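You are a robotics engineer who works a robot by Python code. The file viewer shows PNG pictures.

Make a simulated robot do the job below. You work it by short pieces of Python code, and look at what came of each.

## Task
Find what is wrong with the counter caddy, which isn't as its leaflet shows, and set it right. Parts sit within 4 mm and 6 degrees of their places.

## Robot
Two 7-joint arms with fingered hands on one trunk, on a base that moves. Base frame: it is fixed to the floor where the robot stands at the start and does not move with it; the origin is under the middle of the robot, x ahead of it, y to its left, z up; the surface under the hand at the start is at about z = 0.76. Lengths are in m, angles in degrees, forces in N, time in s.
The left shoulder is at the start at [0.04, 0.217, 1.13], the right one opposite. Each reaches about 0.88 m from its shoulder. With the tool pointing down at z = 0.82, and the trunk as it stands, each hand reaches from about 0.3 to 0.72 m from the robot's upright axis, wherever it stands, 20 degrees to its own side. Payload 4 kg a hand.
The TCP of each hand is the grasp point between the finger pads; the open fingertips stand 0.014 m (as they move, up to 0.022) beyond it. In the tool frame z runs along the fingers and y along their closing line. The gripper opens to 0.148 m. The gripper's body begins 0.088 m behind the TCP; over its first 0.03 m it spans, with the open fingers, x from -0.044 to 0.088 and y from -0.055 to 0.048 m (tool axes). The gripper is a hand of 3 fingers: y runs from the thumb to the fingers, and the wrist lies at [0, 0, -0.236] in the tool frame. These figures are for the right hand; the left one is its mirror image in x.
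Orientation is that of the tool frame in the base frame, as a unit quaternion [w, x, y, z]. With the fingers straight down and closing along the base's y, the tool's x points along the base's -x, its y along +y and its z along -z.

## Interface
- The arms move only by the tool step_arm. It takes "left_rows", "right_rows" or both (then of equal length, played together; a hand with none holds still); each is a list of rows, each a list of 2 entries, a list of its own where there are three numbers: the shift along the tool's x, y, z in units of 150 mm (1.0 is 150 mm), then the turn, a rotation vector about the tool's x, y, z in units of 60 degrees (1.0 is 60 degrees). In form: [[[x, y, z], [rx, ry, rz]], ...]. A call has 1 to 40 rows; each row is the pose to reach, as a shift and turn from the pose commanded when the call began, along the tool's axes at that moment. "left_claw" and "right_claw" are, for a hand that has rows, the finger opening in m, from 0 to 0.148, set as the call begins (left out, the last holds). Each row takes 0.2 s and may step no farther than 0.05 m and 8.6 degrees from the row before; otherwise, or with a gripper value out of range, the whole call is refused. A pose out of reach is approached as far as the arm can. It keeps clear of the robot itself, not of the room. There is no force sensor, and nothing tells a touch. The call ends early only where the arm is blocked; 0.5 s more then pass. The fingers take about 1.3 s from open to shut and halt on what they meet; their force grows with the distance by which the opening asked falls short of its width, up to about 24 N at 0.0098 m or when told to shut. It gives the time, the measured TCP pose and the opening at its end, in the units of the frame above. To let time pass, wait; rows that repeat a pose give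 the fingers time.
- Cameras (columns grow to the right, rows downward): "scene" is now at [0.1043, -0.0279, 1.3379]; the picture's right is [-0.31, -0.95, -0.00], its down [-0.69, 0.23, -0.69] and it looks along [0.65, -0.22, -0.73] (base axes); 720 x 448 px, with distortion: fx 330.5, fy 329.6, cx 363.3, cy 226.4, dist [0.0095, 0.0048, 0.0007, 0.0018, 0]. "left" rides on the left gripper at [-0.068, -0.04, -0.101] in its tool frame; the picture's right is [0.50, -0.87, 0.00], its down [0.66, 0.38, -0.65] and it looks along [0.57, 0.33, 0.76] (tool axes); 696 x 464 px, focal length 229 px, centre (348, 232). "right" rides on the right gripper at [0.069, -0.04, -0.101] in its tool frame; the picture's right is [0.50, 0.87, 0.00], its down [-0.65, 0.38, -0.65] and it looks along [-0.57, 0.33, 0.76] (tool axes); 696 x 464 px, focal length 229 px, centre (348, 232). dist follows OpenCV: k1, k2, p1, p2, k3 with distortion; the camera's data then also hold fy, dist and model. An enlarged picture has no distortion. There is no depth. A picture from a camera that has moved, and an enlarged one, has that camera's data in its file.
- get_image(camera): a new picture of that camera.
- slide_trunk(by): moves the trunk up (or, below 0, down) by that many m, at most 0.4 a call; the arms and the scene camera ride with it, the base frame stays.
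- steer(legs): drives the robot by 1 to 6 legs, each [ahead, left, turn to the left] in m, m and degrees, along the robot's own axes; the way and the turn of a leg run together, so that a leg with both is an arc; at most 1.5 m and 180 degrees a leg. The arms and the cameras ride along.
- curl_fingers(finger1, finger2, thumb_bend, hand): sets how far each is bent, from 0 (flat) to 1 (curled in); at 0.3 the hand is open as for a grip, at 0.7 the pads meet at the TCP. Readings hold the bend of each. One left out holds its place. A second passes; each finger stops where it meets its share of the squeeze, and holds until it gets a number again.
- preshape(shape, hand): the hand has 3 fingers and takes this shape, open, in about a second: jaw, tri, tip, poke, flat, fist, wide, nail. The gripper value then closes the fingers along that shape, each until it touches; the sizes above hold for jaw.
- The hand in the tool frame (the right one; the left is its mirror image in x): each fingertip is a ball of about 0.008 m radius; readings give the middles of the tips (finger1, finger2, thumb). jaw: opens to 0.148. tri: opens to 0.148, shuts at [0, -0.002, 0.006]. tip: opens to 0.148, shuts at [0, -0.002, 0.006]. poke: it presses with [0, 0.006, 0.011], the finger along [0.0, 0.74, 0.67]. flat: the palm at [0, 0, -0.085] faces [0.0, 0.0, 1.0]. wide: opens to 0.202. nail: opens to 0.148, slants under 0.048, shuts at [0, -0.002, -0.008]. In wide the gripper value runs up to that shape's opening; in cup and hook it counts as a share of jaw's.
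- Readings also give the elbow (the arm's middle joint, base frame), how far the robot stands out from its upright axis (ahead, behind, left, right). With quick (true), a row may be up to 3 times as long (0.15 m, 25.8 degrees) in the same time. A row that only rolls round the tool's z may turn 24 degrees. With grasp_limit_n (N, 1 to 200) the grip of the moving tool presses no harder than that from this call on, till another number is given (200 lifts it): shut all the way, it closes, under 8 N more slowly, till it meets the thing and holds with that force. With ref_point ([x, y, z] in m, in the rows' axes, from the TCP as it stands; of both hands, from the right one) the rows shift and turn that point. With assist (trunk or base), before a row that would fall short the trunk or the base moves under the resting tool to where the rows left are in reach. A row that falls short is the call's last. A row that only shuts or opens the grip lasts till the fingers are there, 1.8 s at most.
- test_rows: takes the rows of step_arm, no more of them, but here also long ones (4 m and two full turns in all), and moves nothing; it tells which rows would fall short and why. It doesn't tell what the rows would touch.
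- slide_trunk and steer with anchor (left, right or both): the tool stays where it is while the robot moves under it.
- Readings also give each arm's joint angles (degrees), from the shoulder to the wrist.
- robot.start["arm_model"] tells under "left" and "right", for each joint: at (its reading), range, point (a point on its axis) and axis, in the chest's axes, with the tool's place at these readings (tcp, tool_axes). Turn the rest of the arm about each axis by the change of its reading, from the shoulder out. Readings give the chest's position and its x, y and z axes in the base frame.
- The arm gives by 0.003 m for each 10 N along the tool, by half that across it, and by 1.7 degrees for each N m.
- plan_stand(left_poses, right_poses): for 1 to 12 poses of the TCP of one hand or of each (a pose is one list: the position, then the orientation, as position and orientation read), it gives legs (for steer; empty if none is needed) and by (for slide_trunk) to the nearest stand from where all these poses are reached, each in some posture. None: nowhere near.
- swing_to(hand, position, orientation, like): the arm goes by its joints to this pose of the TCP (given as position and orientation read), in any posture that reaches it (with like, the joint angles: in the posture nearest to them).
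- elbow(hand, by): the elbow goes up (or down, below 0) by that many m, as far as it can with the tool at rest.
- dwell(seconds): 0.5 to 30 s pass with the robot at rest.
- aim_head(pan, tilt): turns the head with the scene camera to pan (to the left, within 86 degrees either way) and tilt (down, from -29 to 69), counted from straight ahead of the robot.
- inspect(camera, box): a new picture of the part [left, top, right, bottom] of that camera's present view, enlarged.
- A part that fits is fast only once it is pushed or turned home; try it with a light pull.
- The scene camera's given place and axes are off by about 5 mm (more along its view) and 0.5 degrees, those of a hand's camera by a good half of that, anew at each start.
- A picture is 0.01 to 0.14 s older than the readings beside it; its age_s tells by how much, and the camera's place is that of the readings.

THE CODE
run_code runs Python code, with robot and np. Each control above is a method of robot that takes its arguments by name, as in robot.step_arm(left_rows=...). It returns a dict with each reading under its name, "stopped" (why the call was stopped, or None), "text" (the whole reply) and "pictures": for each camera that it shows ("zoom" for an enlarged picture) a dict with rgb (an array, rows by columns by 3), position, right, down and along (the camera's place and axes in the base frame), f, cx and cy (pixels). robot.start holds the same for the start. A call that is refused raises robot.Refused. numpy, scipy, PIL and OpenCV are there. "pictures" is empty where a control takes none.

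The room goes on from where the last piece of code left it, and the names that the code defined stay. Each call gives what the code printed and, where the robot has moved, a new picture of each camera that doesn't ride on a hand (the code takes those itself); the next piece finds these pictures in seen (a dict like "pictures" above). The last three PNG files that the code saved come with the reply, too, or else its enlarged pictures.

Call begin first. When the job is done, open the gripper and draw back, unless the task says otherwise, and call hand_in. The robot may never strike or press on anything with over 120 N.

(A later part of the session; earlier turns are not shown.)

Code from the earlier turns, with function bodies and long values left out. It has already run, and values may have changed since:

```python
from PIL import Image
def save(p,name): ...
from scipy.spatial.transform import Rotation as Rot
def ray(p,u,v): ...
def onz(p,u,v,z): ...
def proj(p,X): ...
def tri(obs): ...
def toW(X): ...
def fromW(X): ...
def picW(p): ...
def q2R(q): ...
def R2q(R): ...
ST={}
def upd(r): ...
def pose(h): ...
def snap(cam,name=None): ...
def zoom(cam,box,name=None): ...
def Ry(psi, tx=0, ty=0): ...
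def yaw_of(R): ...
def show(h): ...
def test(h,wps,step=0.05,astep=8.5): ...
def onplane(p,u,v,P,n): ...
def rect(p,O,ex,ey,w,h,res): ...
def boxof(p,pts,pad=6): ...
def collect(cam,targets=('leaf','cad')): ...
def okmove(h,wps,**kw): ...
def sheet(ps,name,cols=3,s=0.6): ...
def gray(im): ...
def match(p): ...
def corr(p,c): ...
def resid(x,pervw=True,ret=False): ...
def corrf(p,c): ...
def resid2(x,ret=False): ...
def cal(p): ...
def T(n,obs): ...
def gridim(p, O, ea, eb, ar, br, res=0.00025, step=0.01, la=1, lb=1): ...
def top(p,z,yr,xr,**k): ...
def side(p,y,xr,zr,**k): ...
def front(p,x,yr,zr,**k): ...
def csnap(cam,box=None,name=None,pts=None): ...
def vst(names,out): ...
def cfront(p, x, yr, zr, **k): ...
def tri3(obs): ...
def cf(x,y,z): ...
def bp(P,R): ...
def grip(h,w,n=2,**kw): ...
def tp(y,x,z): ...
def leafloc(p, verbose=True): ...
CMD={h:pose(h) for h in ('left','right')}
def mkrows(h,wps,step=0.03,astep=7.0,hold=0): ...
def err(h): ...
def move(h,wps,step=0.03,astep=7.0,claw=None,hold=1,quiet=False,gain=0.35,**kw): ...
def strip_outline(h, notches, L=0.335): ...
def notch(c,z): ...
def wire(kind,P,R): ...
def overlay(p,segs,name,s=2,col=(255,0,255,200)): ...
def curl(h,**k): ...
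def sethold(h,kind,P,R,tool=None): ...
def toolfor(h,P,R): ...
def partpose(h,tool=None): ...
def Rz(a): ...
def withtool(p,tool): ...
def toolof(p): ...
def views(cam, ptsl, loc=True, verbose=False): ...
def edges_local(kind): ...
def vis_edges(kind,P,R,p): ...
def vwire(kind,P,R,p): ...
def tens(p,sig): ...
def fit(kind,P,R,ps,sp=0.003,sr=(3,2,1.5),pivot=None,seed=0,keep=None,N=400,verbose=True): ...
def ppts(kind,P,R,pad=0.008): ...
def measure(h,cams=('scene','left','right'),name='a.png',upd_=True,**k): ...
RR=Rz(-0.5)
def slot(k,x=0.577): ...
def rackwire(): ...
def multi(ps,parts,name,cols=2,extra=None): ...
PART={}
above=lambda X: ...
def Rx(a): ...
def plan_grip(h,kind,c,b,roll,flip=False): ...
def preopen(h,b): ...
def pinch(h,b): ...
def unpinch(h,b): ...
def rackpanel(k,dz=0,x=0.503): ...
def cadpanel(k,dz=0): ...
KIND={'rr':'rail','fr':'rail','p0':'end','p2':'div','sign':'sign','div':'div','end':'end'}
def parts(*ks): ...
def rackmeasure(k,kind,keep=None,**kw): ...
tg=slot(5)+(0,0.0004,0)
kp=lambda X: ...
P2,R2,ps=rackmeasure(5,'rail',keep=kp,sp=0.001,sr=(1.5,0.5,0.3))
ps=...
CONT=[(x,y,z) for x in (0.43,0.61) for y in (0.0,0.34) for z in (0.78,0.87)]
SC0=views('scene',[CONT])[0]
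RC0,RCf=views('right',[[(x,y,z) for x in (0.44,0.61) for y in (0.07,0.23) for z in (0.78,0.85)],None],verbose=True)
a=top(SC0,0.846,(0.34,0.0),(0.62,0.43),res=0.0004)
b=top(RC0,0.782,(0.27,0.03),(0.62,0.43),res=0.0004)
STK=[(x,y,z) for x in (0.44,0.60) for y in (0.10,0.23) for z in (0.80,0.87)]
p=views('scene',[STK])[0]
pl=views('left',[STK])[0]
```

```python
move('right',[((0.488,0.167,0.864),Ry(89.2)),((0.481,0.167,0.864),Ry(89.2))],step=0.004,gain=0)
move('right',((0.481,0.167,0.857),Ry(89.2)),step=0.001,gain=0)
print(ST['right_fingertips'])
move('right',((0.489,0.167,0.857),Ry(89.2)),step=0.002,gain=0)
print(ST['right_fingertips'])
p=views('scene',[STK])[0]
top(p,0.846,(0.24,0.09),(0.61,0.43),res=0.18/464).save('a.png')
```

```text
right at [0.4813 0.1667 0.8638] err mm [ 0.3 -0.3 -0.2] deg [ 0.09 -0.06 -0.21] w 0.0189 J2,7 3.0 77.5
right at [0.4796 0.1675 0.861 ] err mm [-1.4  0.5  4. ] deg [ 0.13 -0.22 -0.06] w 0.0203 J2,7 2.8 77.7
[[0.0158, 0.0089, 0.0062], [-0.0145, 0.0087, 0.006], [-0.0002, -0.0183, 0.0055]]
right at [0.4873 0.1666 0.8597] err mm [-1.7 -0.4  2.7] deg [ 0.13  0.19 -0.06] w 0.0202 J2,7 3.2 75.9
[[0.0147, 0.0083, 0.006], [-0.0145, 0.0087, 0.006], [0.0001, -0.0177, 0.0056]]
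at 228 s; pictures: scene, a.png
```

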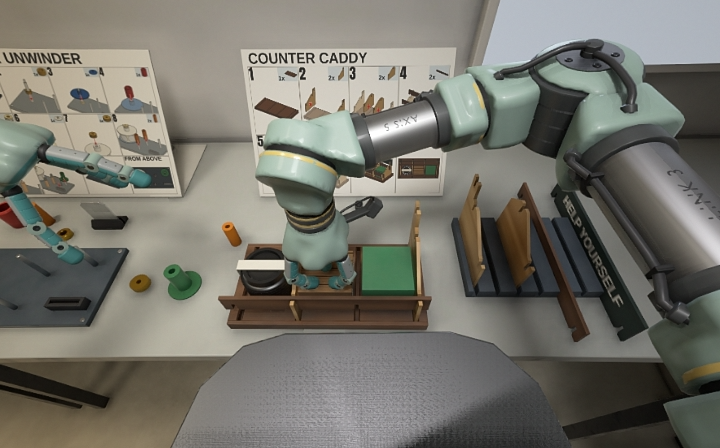

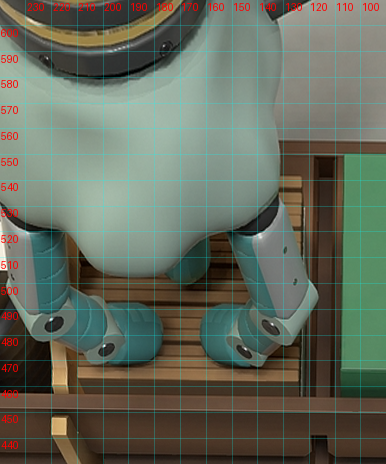

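```python
move('right',((0.488,0.167,0.92),Ry(89.2)),step=0.01)
curl('right',finger1=0.60,finger2=0.60,thumb_bend=0.2)
GB=[(x,y,z) for x in (0.44,0.60) for y in (0.0,0.13) for z in (0.80,0.87)]
move('right',((0.4645,0.068,0.91),Ry(89.2)),step=0.02)
move('right',((0.4645,0.068,0.875),Ry(89.2)),step=0.01)
move('right',((0.4645,0.068,0.866),Ry(89.2)),step=0.003)
p=views('scene',[GB])[0]; pr=views('right',[None],verbose=True)[0]
def boxwire(x0,x1,y0,y1,z,yaw=-0.9):
    c=np.array([(x0+x1)/2,(y0+y1)/2,z]); q=[c+Rz(yaw)@np.array([a*(x1-x0)/2,b*(y1-y0)/2,0]) for a,b in ((-1,-1),(1,-1),(1,1),(-1,1))]
    return [(q[i],q[(i+1)%4]) for i in range(4)]
multi([p,pr],parts('fr'),'a.png',extra=boxwire(0.4603,0.5413,0.025,0.1075,0.859))
```

```text
right at [0.4879 0.1672 0.9177] err mm [-0.1  0.2 -2.3] deg [ 0.    0.   -0.21] w 0.0178 J2,7 3.5 73.8
right w 0.0522 [[0.023, 0.0132, 0.0063], [-0.0235, 0.0131, 0.0062], [-0.0003, -0.0499, 0.0099]] [0.6, 0.6, 0.55]
right at [0.4651 0.0688 0.9107] err mm [0.6 0.8 0.7] deg [ 0.    0.   -0.21] w 0.0876 J2,7 18.7 76.8
right at [0.464  0.0675 0.8757] err mm [-0.5 -0.5  0.7] deg [-0.13  0.22  0.36] w 0.0996 J2,7 18.3 77.9
right at [0.464  0.0686 0.8669] err mm [-0.5  0.6  0.9] deg [-0.13  0.22  0.36] w 0.1008 J2,7 18.3 78.2
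at 236 s; pictures: scene, a.png
```

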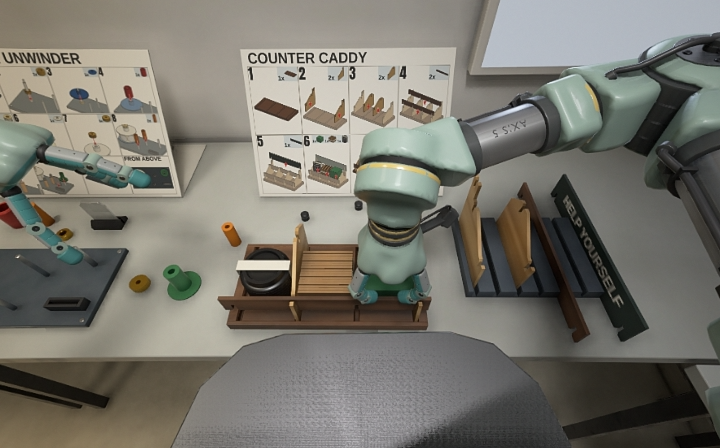

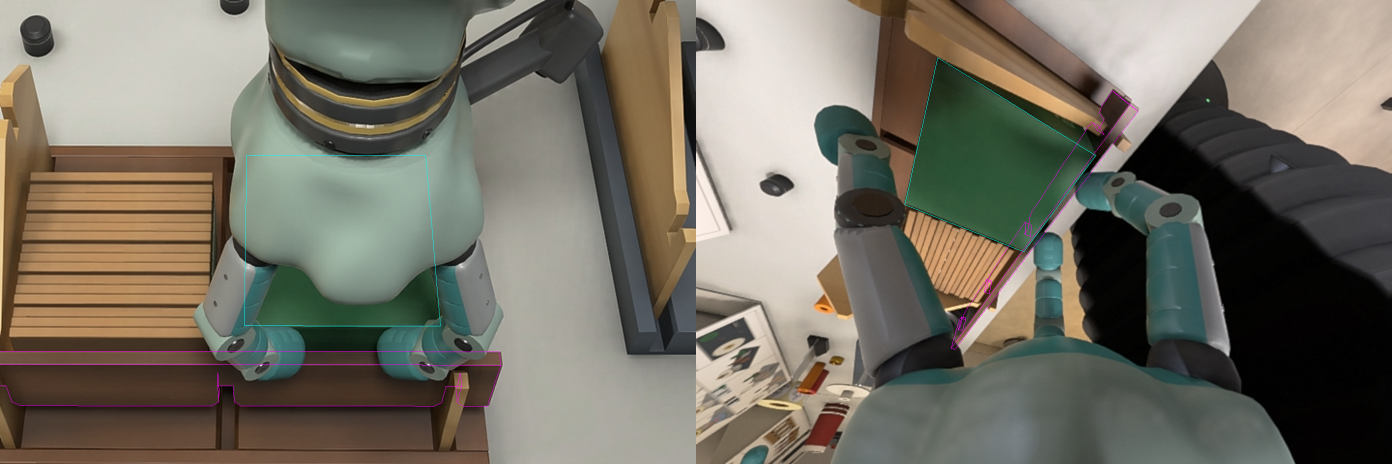

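```python
print(ST['right_fingertips'],ST['right_bend'])
move('right',((0.4645,0.068,0.8612),Ry(89.2)),step=0.002,gain=0.2)
move('right',((0.4785,0.0678,0.8612),Ry(89.2)),step=0.002,gain=0)
print(ST['right_fingertips'],ST['right_bend'])
p=views('scene',[GB])[0]; pr=views('right',[None])[0]
multi([p,pr],parts('fr'),'a.png',extra=boxwire(0.4603+.012,0.5413+.012,0.025,0.1075,0.859))
```

```text
[[0.023, 0.0132, 0.0063], [-0.0235, 0.0131, 0.0062], [-0.0007, -0.0997, -0.0032]] [0.6, 0.6, 0.21]
right at [0.4637 0.0673 0.8624] err mm [-0.8 -0.7  1.2] deg [-0.1  -0.35 -0.21] w 0.1008 J2,7 18.2 79.2
right at [0.4789 0.0676 0.8611] err mm [ 0.4 -0.2 -0.1] deg [-0.19 -0.28 -0.21] w 0.0996 J2,7 18.6 76.3
[[0.0231, 0.0118, 0.0063], [-0.0233, 0.0103, 0.0061], [-0.0007, -0.0997, -0.0032]] [0.6, 0.6, 0.21]
at 238 s; pictures: scene, a.png
```

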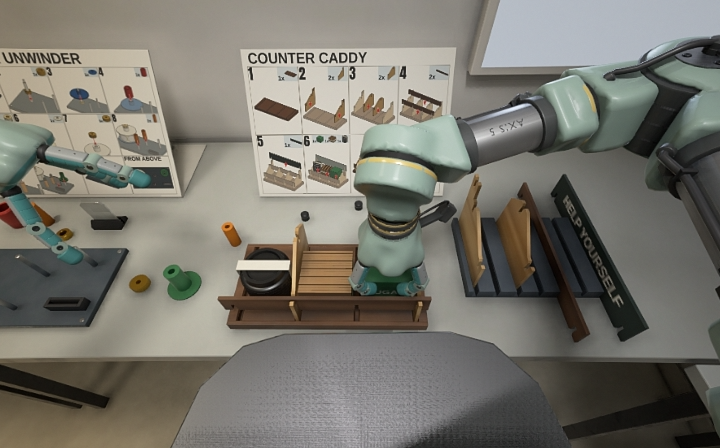

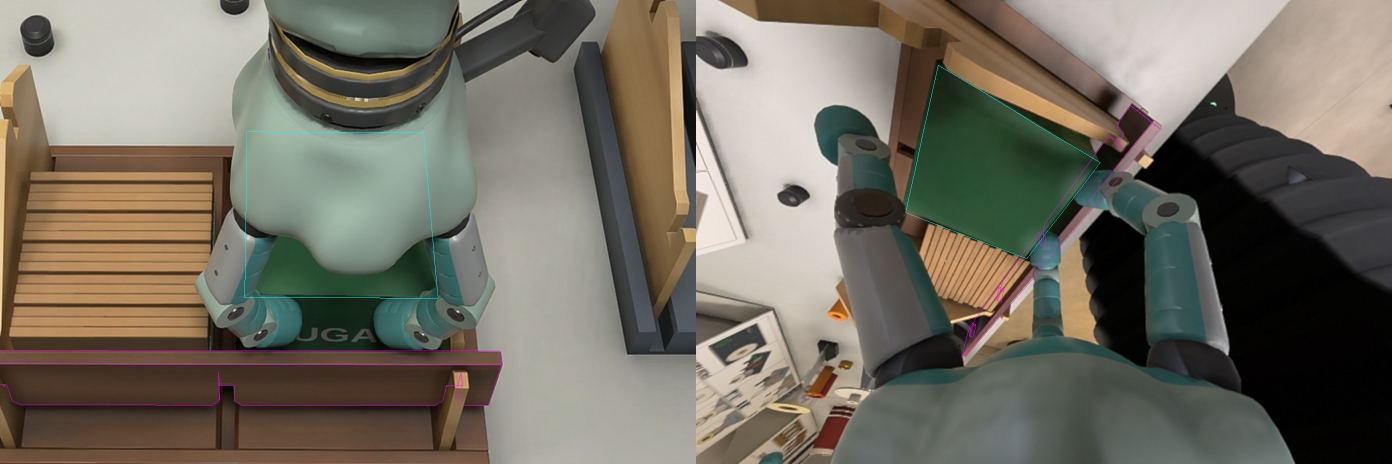

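```python
move('right',((0.503,0.0682,0.8605),Ry(89.2)),step=0.003,gain=0)
move('right',((0.5265,0.0680,0.8605),Ry(89.2)),step=0.002,gain=0)
print(ST['right_fingertips'],ST['right_bend'])
move('right',[((0.523,0.0685,0.8615),Ry(89.2)),((0.523,0.0685,0.90),Ry(89.2))],step=0.006)
move('right',[((0.523,0.0685,1.0),Ry(89.2)),((0.50,-0.20,1.02),Ry(45))],step=0.03)
p=views('scene',[CONT])[0]
top(p,0.859,(0.24,0.0),(0.62,0.43),res=0.0004).save('a.png')
```

```text
right at [0.5033 0.0678 0.8617] err mm [ 0.3 -0.4  1.2] deg [-0.19 -0.28 -0.21] w 0.0998 J2,7 19.0 71.4
right at [0.5272 0.0671 0.8605] err mm [ 0.7 -0.9 -0. ] deg [-0.19 -0.28 -0.21] w 0.0982 J2,7 19.0 66.9
[[0.0225, 0.0101, 0.007], [-0.0233, 0.0103, 0.0061], [-0.0007, -0.0997, -0.0032]] [0.6, 0.61, 0.21]
right at [0.5228 0.0685 0.8996] err mm [-0.2 -0.  -0.4] deg [-0.16 -0.44 -0.21] w 0.1009 J2,7 19.3 65.9
right at [ 0.5022 -0.2002  1.0178] err mm [ 2.2 -0.2 -2.2] deg [0.03 0.16 0.24] w 0.1008 J2,7 62.4 64.7
at 249 s; pictures: scene, a.png
```

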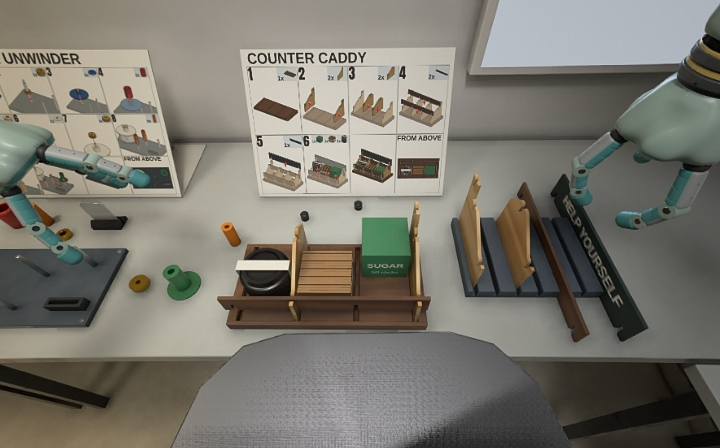

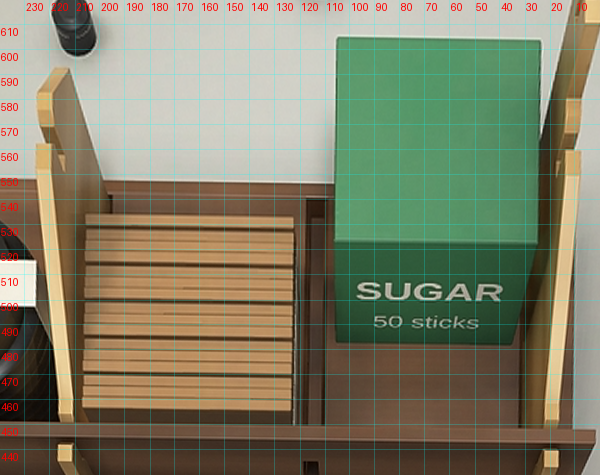

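```python
grip('right',0.148)
okmove('right',((0.50,-0.14,0.99),Ry(60,25,0)))
cp=[ppts('rail',*PART['fr'])]
ps=[views(c,cp)[0] for c in ('scene','left','right')]
PART['fr']=fit('rail',*PART['fr'],ps,sp=0.001,sr=(1,0.2,0.2))
Pfr=PART['fr'][0].copy(); RCf=Rz(Rot.from_matrix(PART['fr'][1]).as_euler('xyz',degrees=True)[2])
plan_grip('left','rail',(0.069-Pfr[1],-0.011),0.62,-10)
okmove('left',((0.50,0.35,1.03),Ry(90)),claw=0.04,grasp_limit_n=10)
okmove('right',((0.50,-0.22,1.0),Ry(60,25,0)))
test('left',[toolfor('left',Pfr+(0,0,0.14),RCf),toolfor('left',Pfr,RCf)])
okmove('left',[toolfor('left',Pfr+(0,0,0.14),RCf),toolfor('left',Pfr+(0,0,0.05),RCf)],step=0.025)
curl('left',finger1=0.585,finger2=0.585,thumb_bend=0.65)
Image.new('RGB',(8,8)).save('a.png')
```

```text
right w 0.1471 [[0.0701, 0.0409, 0.0062], [-0.0715, 0.0411, 0.0057], [-0.0007, -0.0821, 0.0056]] [0.3, 0.3, 0.3]
right at [ 0.4993 -0.1409  0.9907] err mm [-0.7 -0.9  0.7] deg [ 0.19 -0.2   0.  ] w 0.1471 J2,7 69.7 57.0
fit rail local d mm [ 0.4 -0.2 -0.6] deg [-0.74 -0.12 -0.05] score 493.1/1108 P [0.4546 0.1673 0.8443] eul [-0.48 -0.04 89.21]
left at [0.5016 0.3484 1.0286] err mm [ 1.6 -1.6 -1.4] deg [0.   0.   0.13] w 0.0396 J2,7 55.0 30.4
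right at [ 0.4997 -0.2209  1.0012] err mm [-0.3 -0.9  1.2] deg [ 0.05 -0.04  0.04] w 0.1471 J2,7 77.8 38.5
every row is in reach
left fingertips at the last pose, as now bent (base frame): [[0.416, -0.2, 0.835], [0.397, -0.244, 0.835], [0.445, -0.238, 0.828]]
left at [0.4589 0.0681 0.8886] err mm [ 0.6 -0.8  0.1] deg [ 0.12 -0.04  0.18] w 0.0392 J2,7 9.7 69.9
left w 0.0267 [[-0.0263, 0.0148, 0.0061], [0.0259, 0.0147, 0.0054], [0.0002, -0.018, 0.0063]] [0.58, 0.58, 0.65]
at 262 s; pictures: scene, a.png
```

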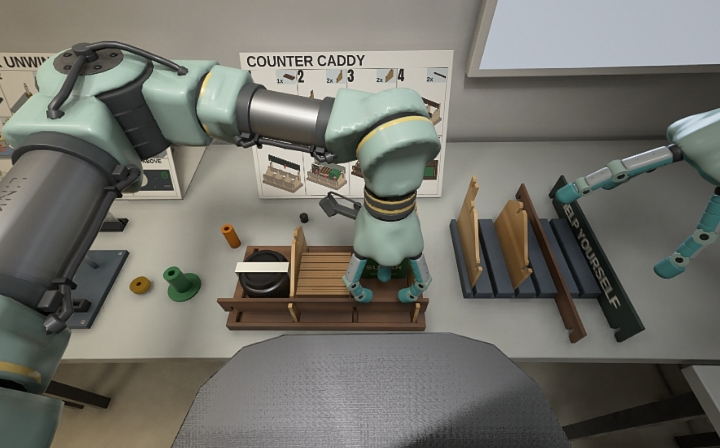

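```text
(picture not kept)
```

```python
move('left',toolfor('left',Pfr+(0,0,0.025),RCf),step=0.008)
pv=views('left',[None],verbose=True)[0]
P2,R2=fit('rail',Pfr,RCf,[pv],sp=0.001,sr=(0.2,0.1,0.2))
move('left',toolfor('left',Pfr,RCf),step=0.005,gain=0.25)
NB=[(x,y,z) for x in (0.42,0.54) for y in (0.0,0.13) for z in (0.80,0.90)]
ps=[views('scene',[NB])[0],views('right',[NB])[0]]
multi(ps,parts('fr'),'a.png')
```

```text
left at [0.4592 0.0697 0.8635] err mm [0.9 0.8 0. ] deg [0.09 0.11 0.18] w 0.0267 J2,7 9.6 70.6
fit rail local d mm [ 0.6 -2.1 -0.3] deg [-0.03  0.01  0.04] score 89.7/176 P [0.4567 0.1678 0.844 ] eul [-0.03  0.01 89.25]
left at [0.4579 0.0687 0.839 ] err mm [-0.4 -0.3  0.5] deg [ 0.12 -0.04  0.18] w 0.0267 J2,7 9.4 71.2
at 265 s; pictures: scene, a.png
```

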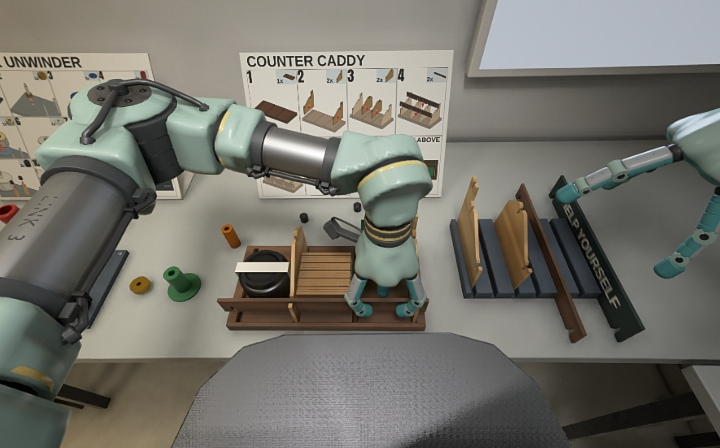

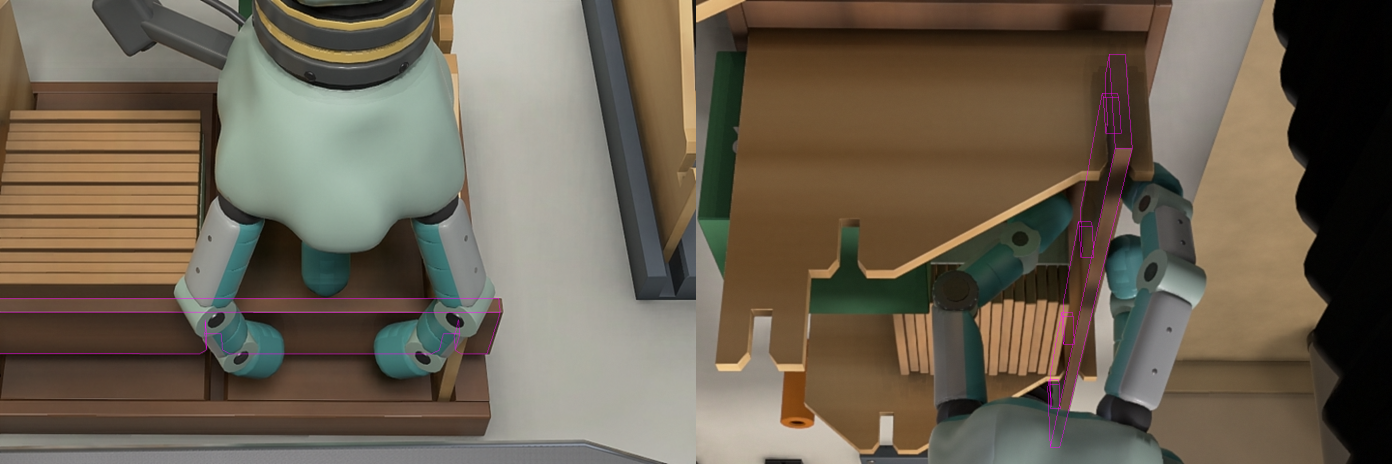

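```python
def pinch(h,b,last=0.745):
    robot.curl_fingers(hand=h,finger1=b,finger2=b,thumb_bend=0.68)
    for t in (0.70,0.715,0.73): robot.curl_fingers(hand=h,thumb_bend=t)
    curl(h,thumb_bend=last)
P,R=CMD['left']; CMD['left']=(P-(0.0015,0,0),R)
move('left',toolfor('left',Pfr,RCf),step=0.005,gain=0)
pinch('left',0.62,0.75)
move('left',toolfor('left',Pfr+(0,0,0.005),RCf),step=0.002,gain=0.0)
pv=(-0.098,0,-0.011)
P2,R2,ps=measure('left',pivot=pv,sp=0.001,sr=(2,1,0.3),name=None)
multi(ps[:3:2],[('rail',P2,R2)]+parts('p0','p2'),'a.png')
```

```text
left at [0.458  0.0701 0.8378] err mm [-0.2  1.2 -0.7] deg [ 0.12 -0.04  0.18] w 0.0267 J2,7 9.4 71.0
left w 0.0112 [[-0.0201, 0.0121, 0.006], [0.0198, 0.0121, 0.0062], [-0.0005, -0.0054, 0.0039]] [0.62, 0.62, 0.7]
left at [0.4584 0.07   0.8438] err mm [0.2 1.  0.3] deg [-0.03 -0.07  0.19] w 0.0112 J2,7 9.6 70.9
fit rail local d mm [ 0.4 -0.2  2.3] deg [-0.64  2.48 -0.11] score 396.9/902 P [0.4549 0.1681 0.8473] eul [-0.65  2.47 89.08]
in hand [-0.0991  0.0054 -0.0029] [-10.64   2.46  -0.32]
at 272 s; pictures: scene, a.png
```

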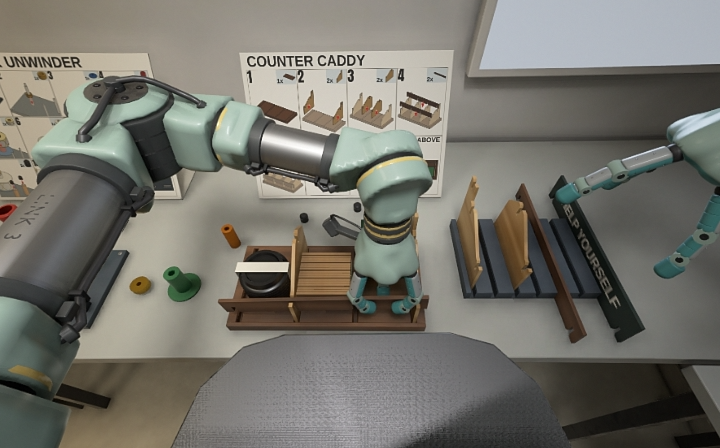

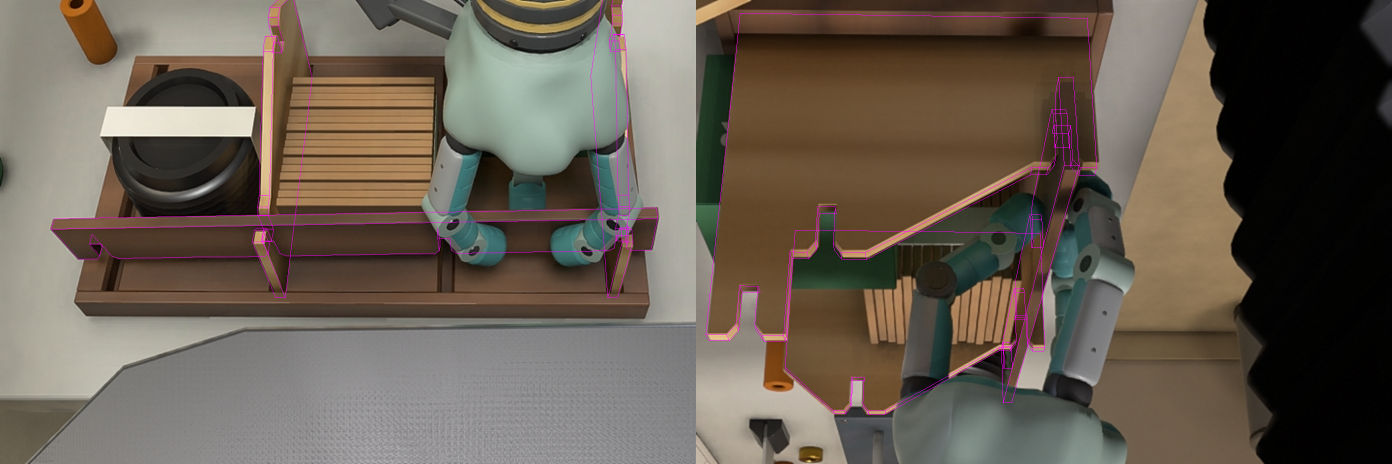

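```python
for i in range(2):
    move('left',toolfor('left',Pfr+(0,0,0.007),RCf),step=0.002,astep=1,gain=0.0)
    P2,R2,ps=measure('left',pivot=pv,sp=0.001,sr=(1.5,1.5,0.3),name=None)
print(ST['left_fingertips'])
multi(ps[:3:2],[('rail',P2,R2)]+parts('p0','p2'),'a.png')
```

```text
left at [0.4584 0.0694 0.8442] err mm [0.3 1.  1.1] deg [-0.32 -0.09 -0.04] w 0.0112 J2,7 7.9 70.1
fit rail local d mm [ 0.4 -0.3  1. ] deg [-0.23  2.56 -0.16] score 396.1/903 P [0.4551 0.168  0.8479] eul [-0.23  2.56 89.04]
in hand [-0.0997  0.0042  0.0004] [-10.87   5.    -0.72]
left at [0.4572 0.0682 0.8426] err mm [-0.6  0.2  0.5] deg [-0.25 -0.1  -0.06] w 0.0113 J2,7 6.1 69.8
fit rail local d mm [-0.1  0.1 -0.2] deg [-0.12  2.11 -0.32] score 400.7/902 P [0.455  0.1675 0.8475] eul [-0.13  2.11 88.88]
in hand [-0.0996  0.0031  0.0041] [-10.99   7.07  -1.23]
[[-0.0207, 0.0114, 0.007], [0.0195, 0.0128, 0.006], [-0.0005, -0.0054, 0.0039]]
at 274 s; pictures: scene, a.png
```

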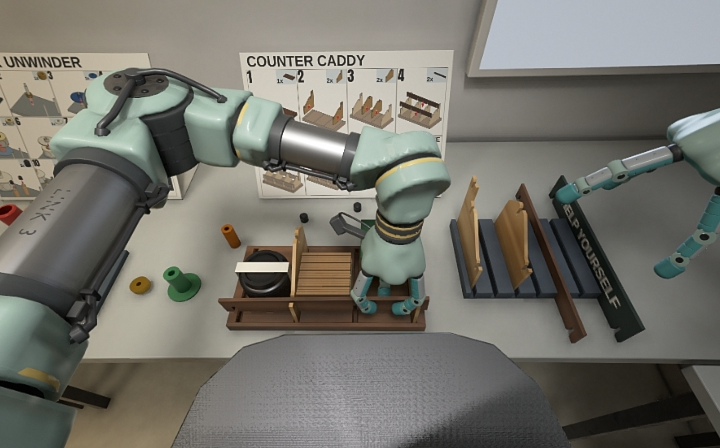

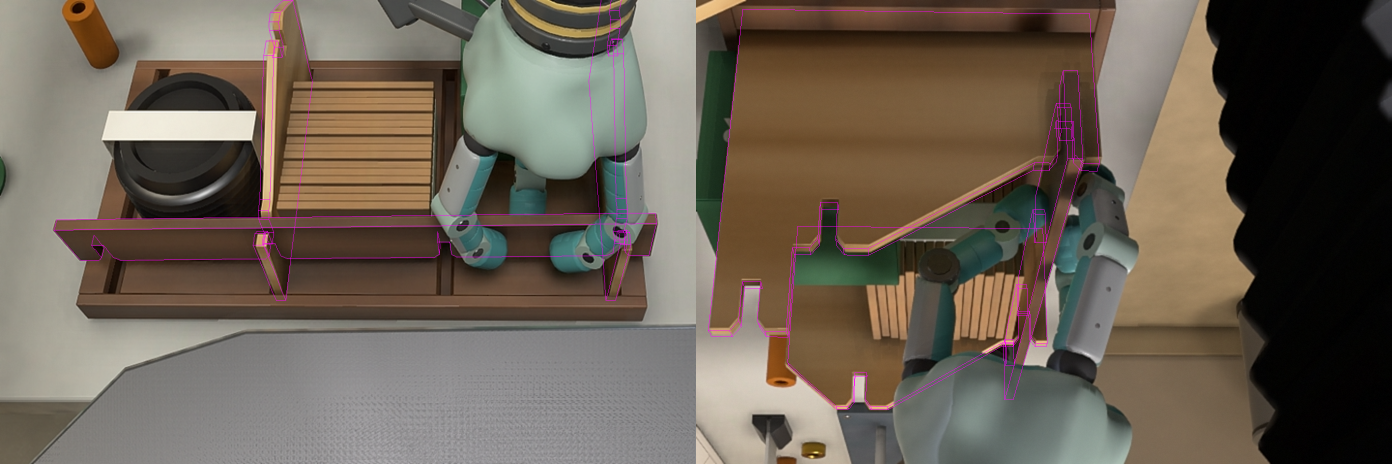

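```python
plan_grip('left','rail',(0.069-Pfr[1],-0.011),0.62,-10)
move('left',toolfor('left',Pfr+(0,0,0.001),RCf),step=0.002,astep=1,gain=0.0)
curl('left',finger1=0.585,finger2=0.585,thumb_bend=0.67); curl('left',thumb_bend=0.66)
move('left',toolfor('left',Pfr+(0,0,0.035),RCf),step=0.006,gain=0.1)
cp=[ppts('rail',*PART['fr'])]
ps=[views(c,cp)[0] for c in ('scene','right')]
P2,R2=fit('rail',Pfr,RCf,ps,sp=0.0015,sr=(1,0.7,0.2))
ps2=[views(c,[ppts('end',*PART['p0']),ppts('div',*PART['p2'])]) for c in ('scene','right')]
fit('end',*PART['p0'],[ps2[0][0],ps2[1][0]],sp=0.001,sr=(2,0.3,0.2),pivot=(0.075,0,-0.11),keep=above)
fit('div',*PART['p2'],[ps2[0][1],ps2[1][1]],sp=0.001,sr=(2,0.3,0.2),pivot=(0.075,0,-0.11),keep=above)
multi(ps,[('rail',P2,R2)]+parts('p0','p2'),'a.png')
```

```text
left at [0.458  0.0678 0.8393] err mm [-0.2 -1.2 -0.2] deg [ 0.26 -0.01 -0.09] w 0.0108 J2,7 9.4 71.1
left w 0.0234 [[-0.0257, 0.015, 0.0064], [0.0254, 0.0149, 0.0061], [-0.0007, -0.0126, 0.0065]] [0.58, 0.58, 0.67]
left w 0.0251 [[-0.0257, 0.015, 0.0064], [0.0262, 0.0149, 0.0051], [0.0005, -0.0151, 0.006]] [0.58, 0.58, 0.66]
left at [0.4574 0.0694 0.8741] err mm [-0.9  0.5  0.6] deg [-0.03 -0.23 -0.06] w 0.0251 J2,7 9.7 70.5
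fit rail local d mm [ 0.4 -0.3  0.8] deg [-0.75 -0.02 -0.21] score 323.6/726 P [0.4549 0.1677 0.8451] eul [-0.75 -0.02 89.  ]
fit end local d mm [ 0.4 -0.4 -1.1] deg [-0.11 -0.28  0.15] score 282.3/710 P [0.4403 0.0167 0.8851] eul [-0.01  0.06 -0.72]
fit div local d mm [ 0.9 -0.2 -0.3] deg [-0.09 -0.25 -0.06] score 287.9/590 P [0.4437 0.2176 0.8851] eul [ 0.14  0.06 -0.92]
at 280 s; pictures: scene, a.png
```

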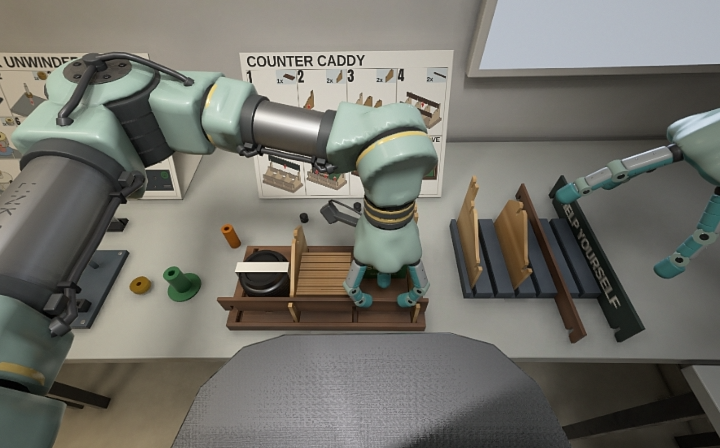

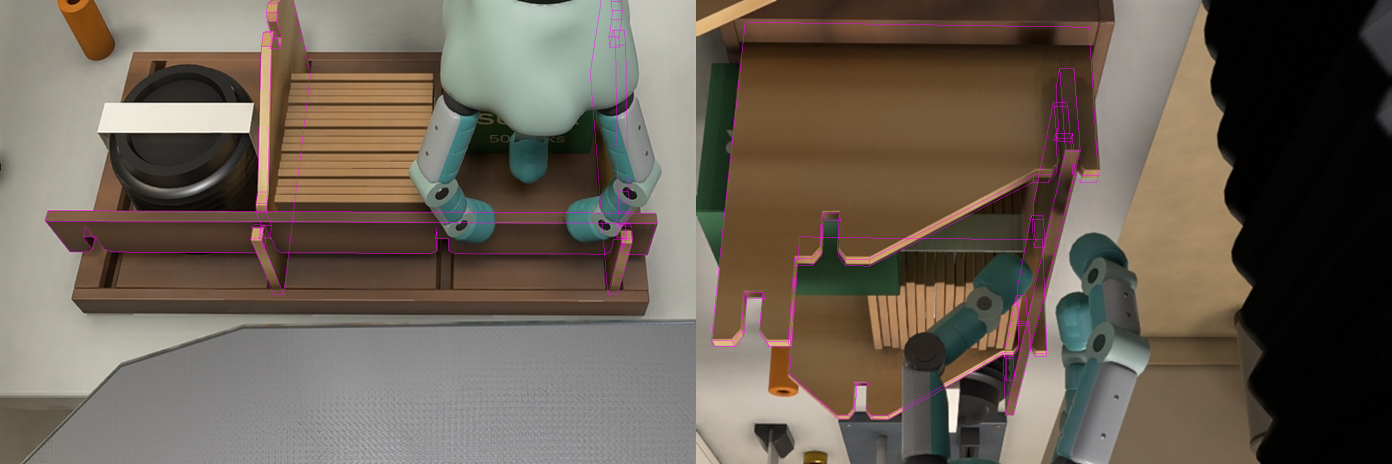

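```python
Pfr=np.array([0.4548,0.1675,0.8450]); RCf=Rz(89.12)
plan_grip('left','rail',(0.108-Pfr[1],-0.012),0.60,-11)
curl('left',finger1=0.555,finger2=0.555,thumb_bend=0.675)
move('left',toolfor('left',Pfr+(0,0,0.035),RCf),step=0.01,gain=0.1,grasp_limit_n=24)
move('left',toolfor('left',Pfr,RCf),step=0.005,gain=0.1)
robot.curl_fingers(hand='left',finger1=0.60,finger2=0.60,thumb_bend=0.69)
for t in (0.715,0.735,0.755,0.775,0.795): curl('left',thumb_bend=t)
move('left',toolfor('left',Pfr+(0,0,0.006),RCf),step=0.002,gain=0.0)
pv=(-0.06,0,-0.012)
P2,R2,ps=measure('left',pivot=pv,sp=0.001,sr=(2,1,0.3),name=None)
multi(ps[:3:2],[('rail',P2,R2)]+parts('p0','p2'),'a.png')
```

```text
left w 0.0288 [[-0.0309, 0.0175, 0.0056], [0.0302, 0.0182, 0.0062], [0.0001, -0.013, 0.0064]] [0.55, 0.55, 0.67]
left at [0.4613 0.1069 0.8742] err mm [ 0.4 -1.   1.4] deg [ 0.    0.11 -0.33] w 0.0288 J2,7 15.8 67.2
left at [0.4615 0.1085 0.8376] err mm [ 0.6  0.6 -0.2] deg [ 0.11 -0.12 -0.5 ] w 0.0288 J2,7 15.6 67.8
left w 0.0162 [[-0.0235, 0.0145, 0.0053], [0.0208, 0.0138, 0.0049], [0.0, -0.006, 0.005]] [0.6, 0.61, 0.71]
left w 0.0153 [[-0.0235, 0.0145, 0.0053], [0.0208, 0.0138, 0.0049], [-0.0004, -0.0046, 0.0045]] [0.6, 0.61, 0.7]
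left w 0.0131 [[-0.0222, 0.0149, 0.0048], [0.0269, 0.0142, 0.006], [0.0, -0.0035, 0.0042]] [0.6, 0.58, 0.71]
left w 0.0138 [[-0.0228, 0.0162, 0.0054], [0.0319, 0.0149, 0.0075], [0.0, 0.0002, -0.0006]] [0.59, 0.55, 0.73]
left w 0.0139 [[-0.0236, 0.016, 0.007], [0.031, 0.0159, 0.0077], [-0.0003, 0.0018, -0.0006]] [0.58, 0.55, 0.79]
left at [0.4616 0.1089 0.8432] err mm [ 0.8  1.  -0.6] deg [-0.21 -0.02 -0.21] w 0.014 J2,7 15.9 67.7
fit rail local d mm [1.1 1.6 2.1] deg [0.85 3.15 0.4 ] score 376.1/924 P [0.453  0.1692 0.8498] eul [ 0.87  3.14 89.55]
in hand [-0.0612  0.0098 -0.0042] [-10.14   3.17   0.1 ]
at 292 s; pictures: scene, a.png
```

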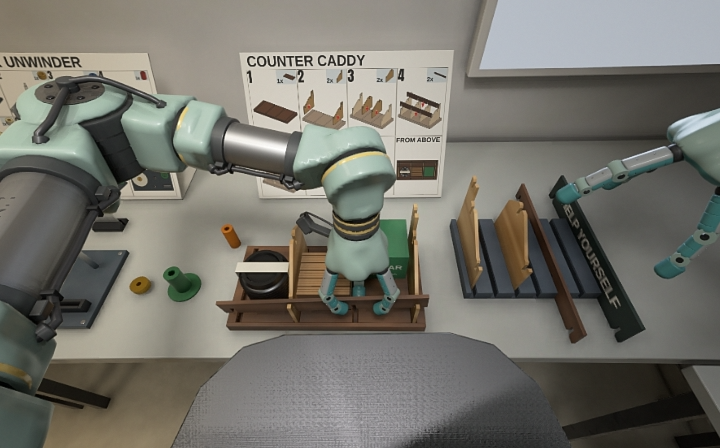

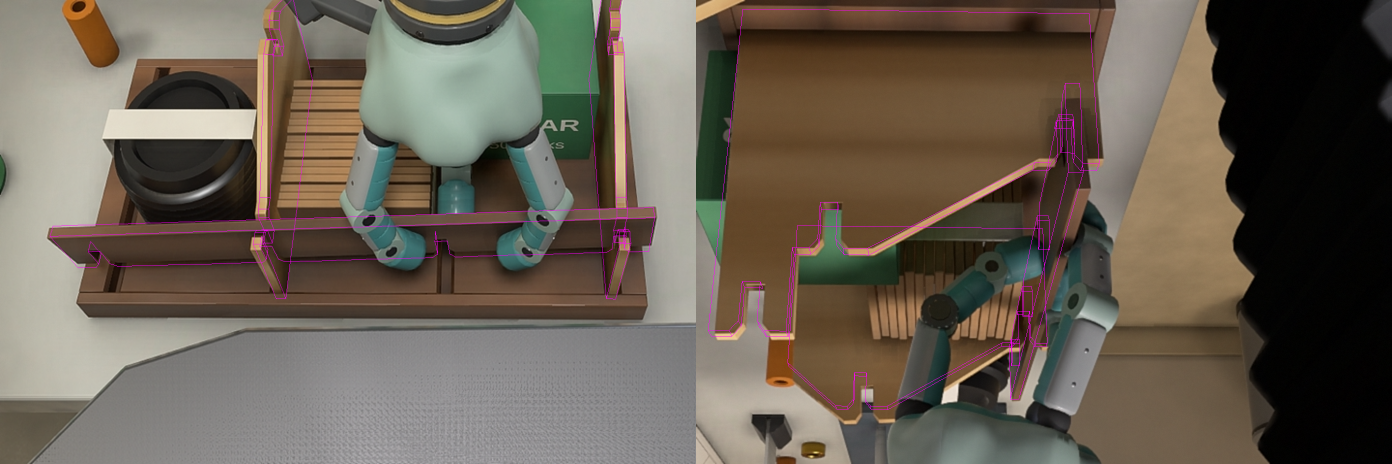

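```python
P2,R2,ps=measure('left',pivot=pv,sp=0.0015,sr=(4,1.5,0.5),name=None)
def panels(cams=('scene','right'),keys=('p0','p2'),sr=(2.5,0.4,0.2)):
    out={}; pp=[views(c,[ppts(KIND[k],*PART[k]) for k in keys]) for c in cams]
    for i,k in enumerate(keys): out[k]=fit(KIND[k],*PART[k],[q[i] for q in pp],sp=0.001,sr=sr,pivot=(0.075,0,-0.11),keep=above)
    return out,pp
o,pp=panels()
move('left',toolfor('left',Pfr+(0,0,0.008),RCf),step=0.002,astep=1,gain=0.0)
P2,R2,ps=measure('left',pivot=pv,sp=0.0015,sr=(3,2,0.5),name=None)
print(ST['left_fingertips'])
multi(ps[:3:2],[('rail',P2,R2)]+parts('p0','p2'),'a.png')
```

```text
fit rail local d mm [0.2 1.3 4.6] deg [-4.31  0.94 -0.17] score 434.7/925 P [0.4511 0.1698 0.8534] eul [-3.46  4.08 89.36]
in hand [-0.0617  0.0124 -0.0074] [-14.46   4.09  -0.03]
fit end local d mm [-0.2 -0.4 -0.3] deg [-0.33 -0.83 -0.06] score 344.4/710 P [0.4387 0.0175 0.8852] eul [-0.23 -0.5  -0.93]
fit div local d mm [-1.5 -0.5  5.1] deg [-1.36 -1.22  0.16] score 239.2/590 P [0.4394 0.2194 0.8892] eul [-1.13 -0.91 -0.69]
left at [0.4646 0.1064 0.8379] err mm [ 1.2 -0.1 -0.5] deg [-0.41  0.33  0.02] w 0.0143 J2,7 12.9 63.6
fit rail local d mm [-1.3  1.2  1.1] deg [0.2  1.41 0.17] score 429.3/924 P [0.4535 0.1665 0.8526] eul [ 0.21  1.41 89.29]
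in hand [-0.0606  0.0135 -0.0068] [-14.25   5.51  -0.05]
[[-0.0236, 0.016, 0.007], [0.0308, 0.0168, 0.0065], [-0.0003, 0.0018, -0.0006]]
at 294 s; pictures: scene, a.png
```

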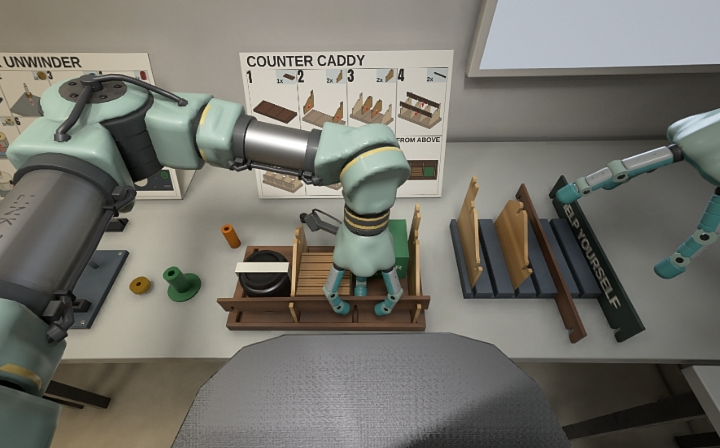

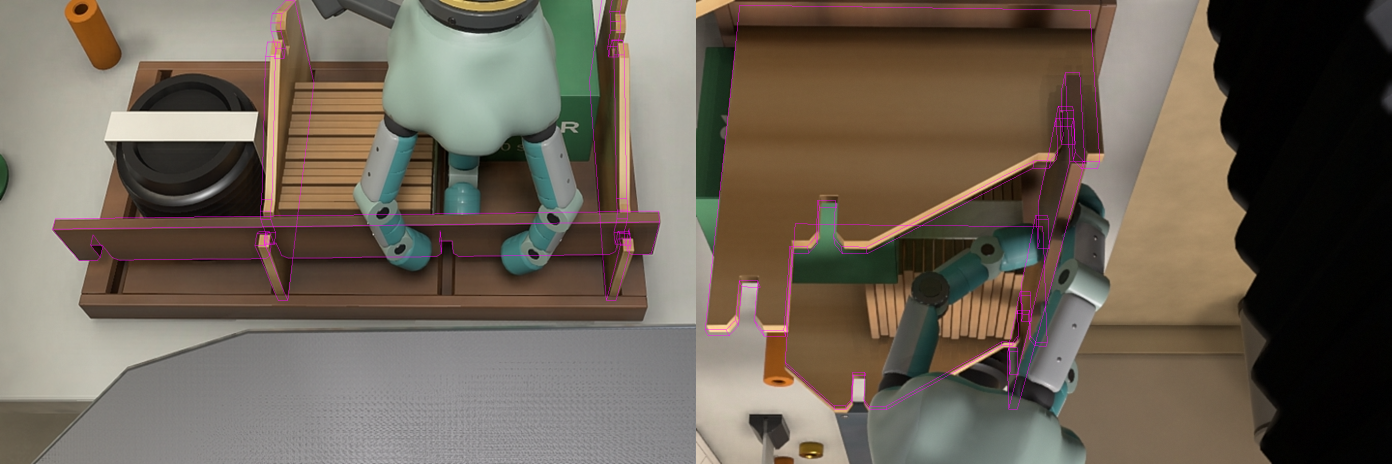

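```python
def step_check(h,P,R,pv,keys=('p0','p2'),step=0.002,cams=('scene','right'),upd_=True):
    move(h,toolfor(h,P,R),step=step,astep=1,gain=0.0,quiet=True)
    P2,R2,ps=measure(h,pivot=pv,sp=0.0012,sr=(2,1.2,0.4),name=None,upd_=upd_)
    o,pp=panels(cams,keys)
    return P2,R2,ps,o
P2,R2,ps,o=step_check('left',Pfr+(0,0.0003,0.009),RCf,pv)
P2,R2,ps,o=step_check('left',Pfr+(0,0.0003,0.016),RCf,pv)
multi(ps[:3:2],[('rail',P2,R2)]+parts('p0','p2'),'a.png')
```

```text
fit rail local d mm [-0.4  0.4 -0. ] deg [ 0.81 -0.33  0.01] score 419.5/925 P [0.4545 0.1674 0.8543] eul [ 0.81 -0.33 89.12]
in hand [-0.0602  0.0139 -0.0071] [-13.44   5.19  -0.04]
fit end local d mm [-0.2 -0.5 -1.2] deg [-0.24 -0.22 -0.04] score 353.4/710 P [0.4398 0.0172 0.8851] eul [-0.14  0.11 -0.91]
fit div local d mm [ 0.4  0.1 -0.3] deg [ 0.04 -0.23 -0.18] score 264.5/590 P [0.4432 0.2177 0.8851] eul [ 0.28  0.07 -1.04]
fit rail local d mm [ 0.4  0.1 -1.1] deg [-0.18  0.36 -0.33] score 424.7/926 P [0.455  0.1682 0.8595] eul [-0.18  0.36 88.79]
in hand [-0.0605  0.0133 -0.0056] [-13.63   5.51  -0.41]
fit end local d mm [-0.1 -0.4 -1.3] deg [-0.23 -0.24 -0.  ] score 345.9/710 P [0.4399 0.0172 0.885 ] eul [-0.13  0.09 -0.88]
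fit div local d mm [ 1.4  0.3 -0.2] deg [-0.19 -0.56 -0.24] score 278.6/590 P [0.4435 0.2184 0.8848] eul [ 0.04 -0.25 -1.1 ]
at 296 s; pictures: scene, a.png
```

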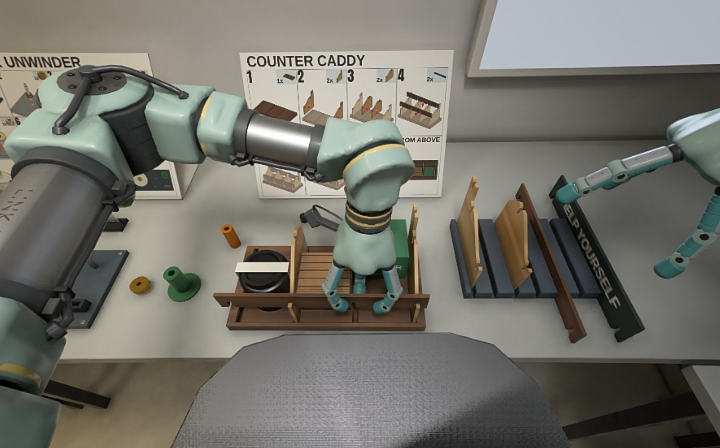

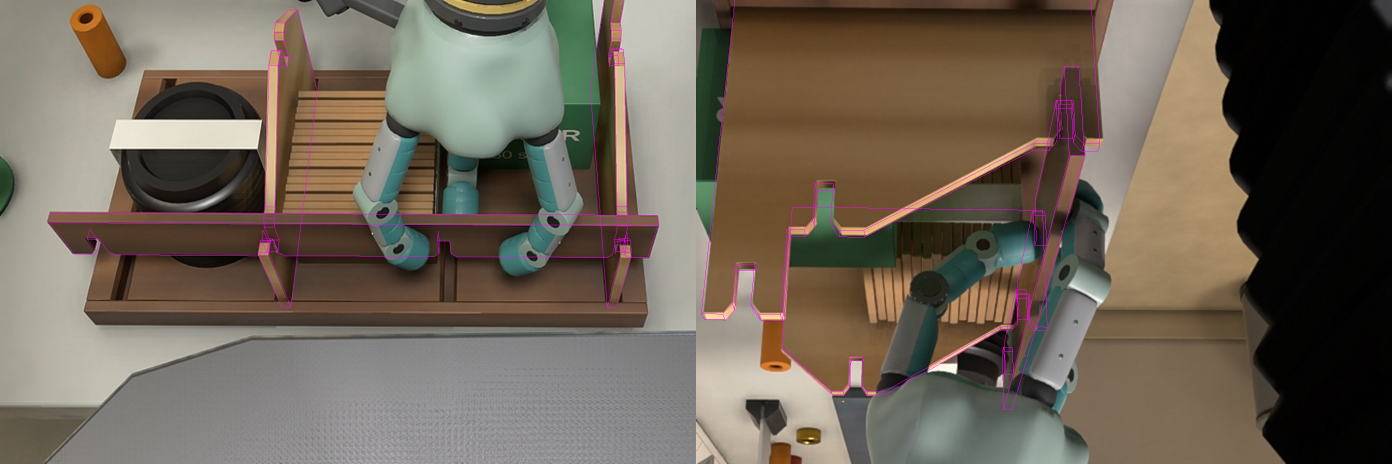

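```python
P2,R2,ps,o=step_check('left',Pfr+(0,0.0003,0.028),RCf,pv)
assert o['p0'][0][2]<0.887 and o['p2'][0][2]<0.887
move('left',toolfor('left',Pfr+(0,0,0.047),RCf),step=0.003,astep=1,gain=0.0)
Psh=Pfr-0.058*RCf[:,0]
move('left',toolfor('left',Psh+(0,0,0.047),RCf),step=0.008,gain=0.1)
P2,R2,ps,o=step_check('left',Psh+(0,0,0.044),RCf,pv)
def tips(h):
    P,R=CMD[h]; return np.array([P+R@np.array(t) for t in ST[h+'_fingertips']])
print(tips('left'))
for k in o: print(k,'notch',o[k][0]+o[k][1]@(0.013,0,-0.039))
print('rail bottom',[P2+R2@(y-P2[1],0,-0.04) for y in (0.0175,0.2175)])
multi(ps[:3:2],[('rail',P2,R2)]+parts('p0','p2'),'a.png')
```

```text
fit rail local d mm [ 0.8 -0.2  0.2] deg [ 0.25  0.19 -0.02] score 445.9/926 P [0.455  0.1686 0.873 ] eul [ 0.25  0.19 89.1 ]
in hand [-0.0613  0.0131 -0.0057] [-13.38   5.69  -0.46]
fit end local d mm [-0.  -0.3 -1.3] deg [-0.23 -0.2  -0.01] score 344.0/710 P [0.4401 0.0172 0.885 ] eul [-0.13  0.14 -0.88]
fit div local d mm [ 0.6  0.1 -0.4] deg [-0.03 -0.21 -0.19] score 270.3/590 P [0.4434 0.2179 0.885 ] eul [ 0.2   0.1  -1.05]
left at [0.4654 0.108  0.8766] err mm [ 0.3  0.9 -0.8] deg [ 0.08  0.01 -0.13] w 0.0141 J2,7 12.1 63.9
left at [0.4646 0.0486 0.8771] err mm [ 0.5 -0.5 -0.3] deg [ 0.08  0.01 -0.13] w 0.0143 J2,7 3.0 64.6
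fit rail local d mm [-0.4  0.5  0.5] deg [-0.33 -0.22  0.04] score 449.0/926 P [0.4533 0.1091 0.8898] eul [-0.33 -0.22 89.16]
in hand [-0.061   0.0138 -0.0063] [-13.7    5.48  -0.37]
fit end local d mm [ 0.8 -0.4 -1.3] deg [-0.65 -0.47  0.13] score 223.6/710 P [0.4403 0.0178 0.8847] eul [-0.56 -0.14 -0.74]
fit div local d mm [ 0.4 -0.1 -0.3] deg [-0.12 -0.29 -0.21] score 268.0/590 P [0.4431 0.2179 0.885 ] eul [ 0.12  0.01 -1.08]
[[0.4452 0.0739 0.8746]
 [0.4449 0.02   0.8686]
 [0.4622 0.0492 0.8761]]
p0 notch [0.4534 0.0173 0.8457]
p2 notch [0.4561 0.2177 0.846 ]
rail bottom [array([0.4522, 0.0177, 0.8494]), array([0.4551, 0.2176, 0.8502])]
at 302 s; pictures: scene, a.png
```

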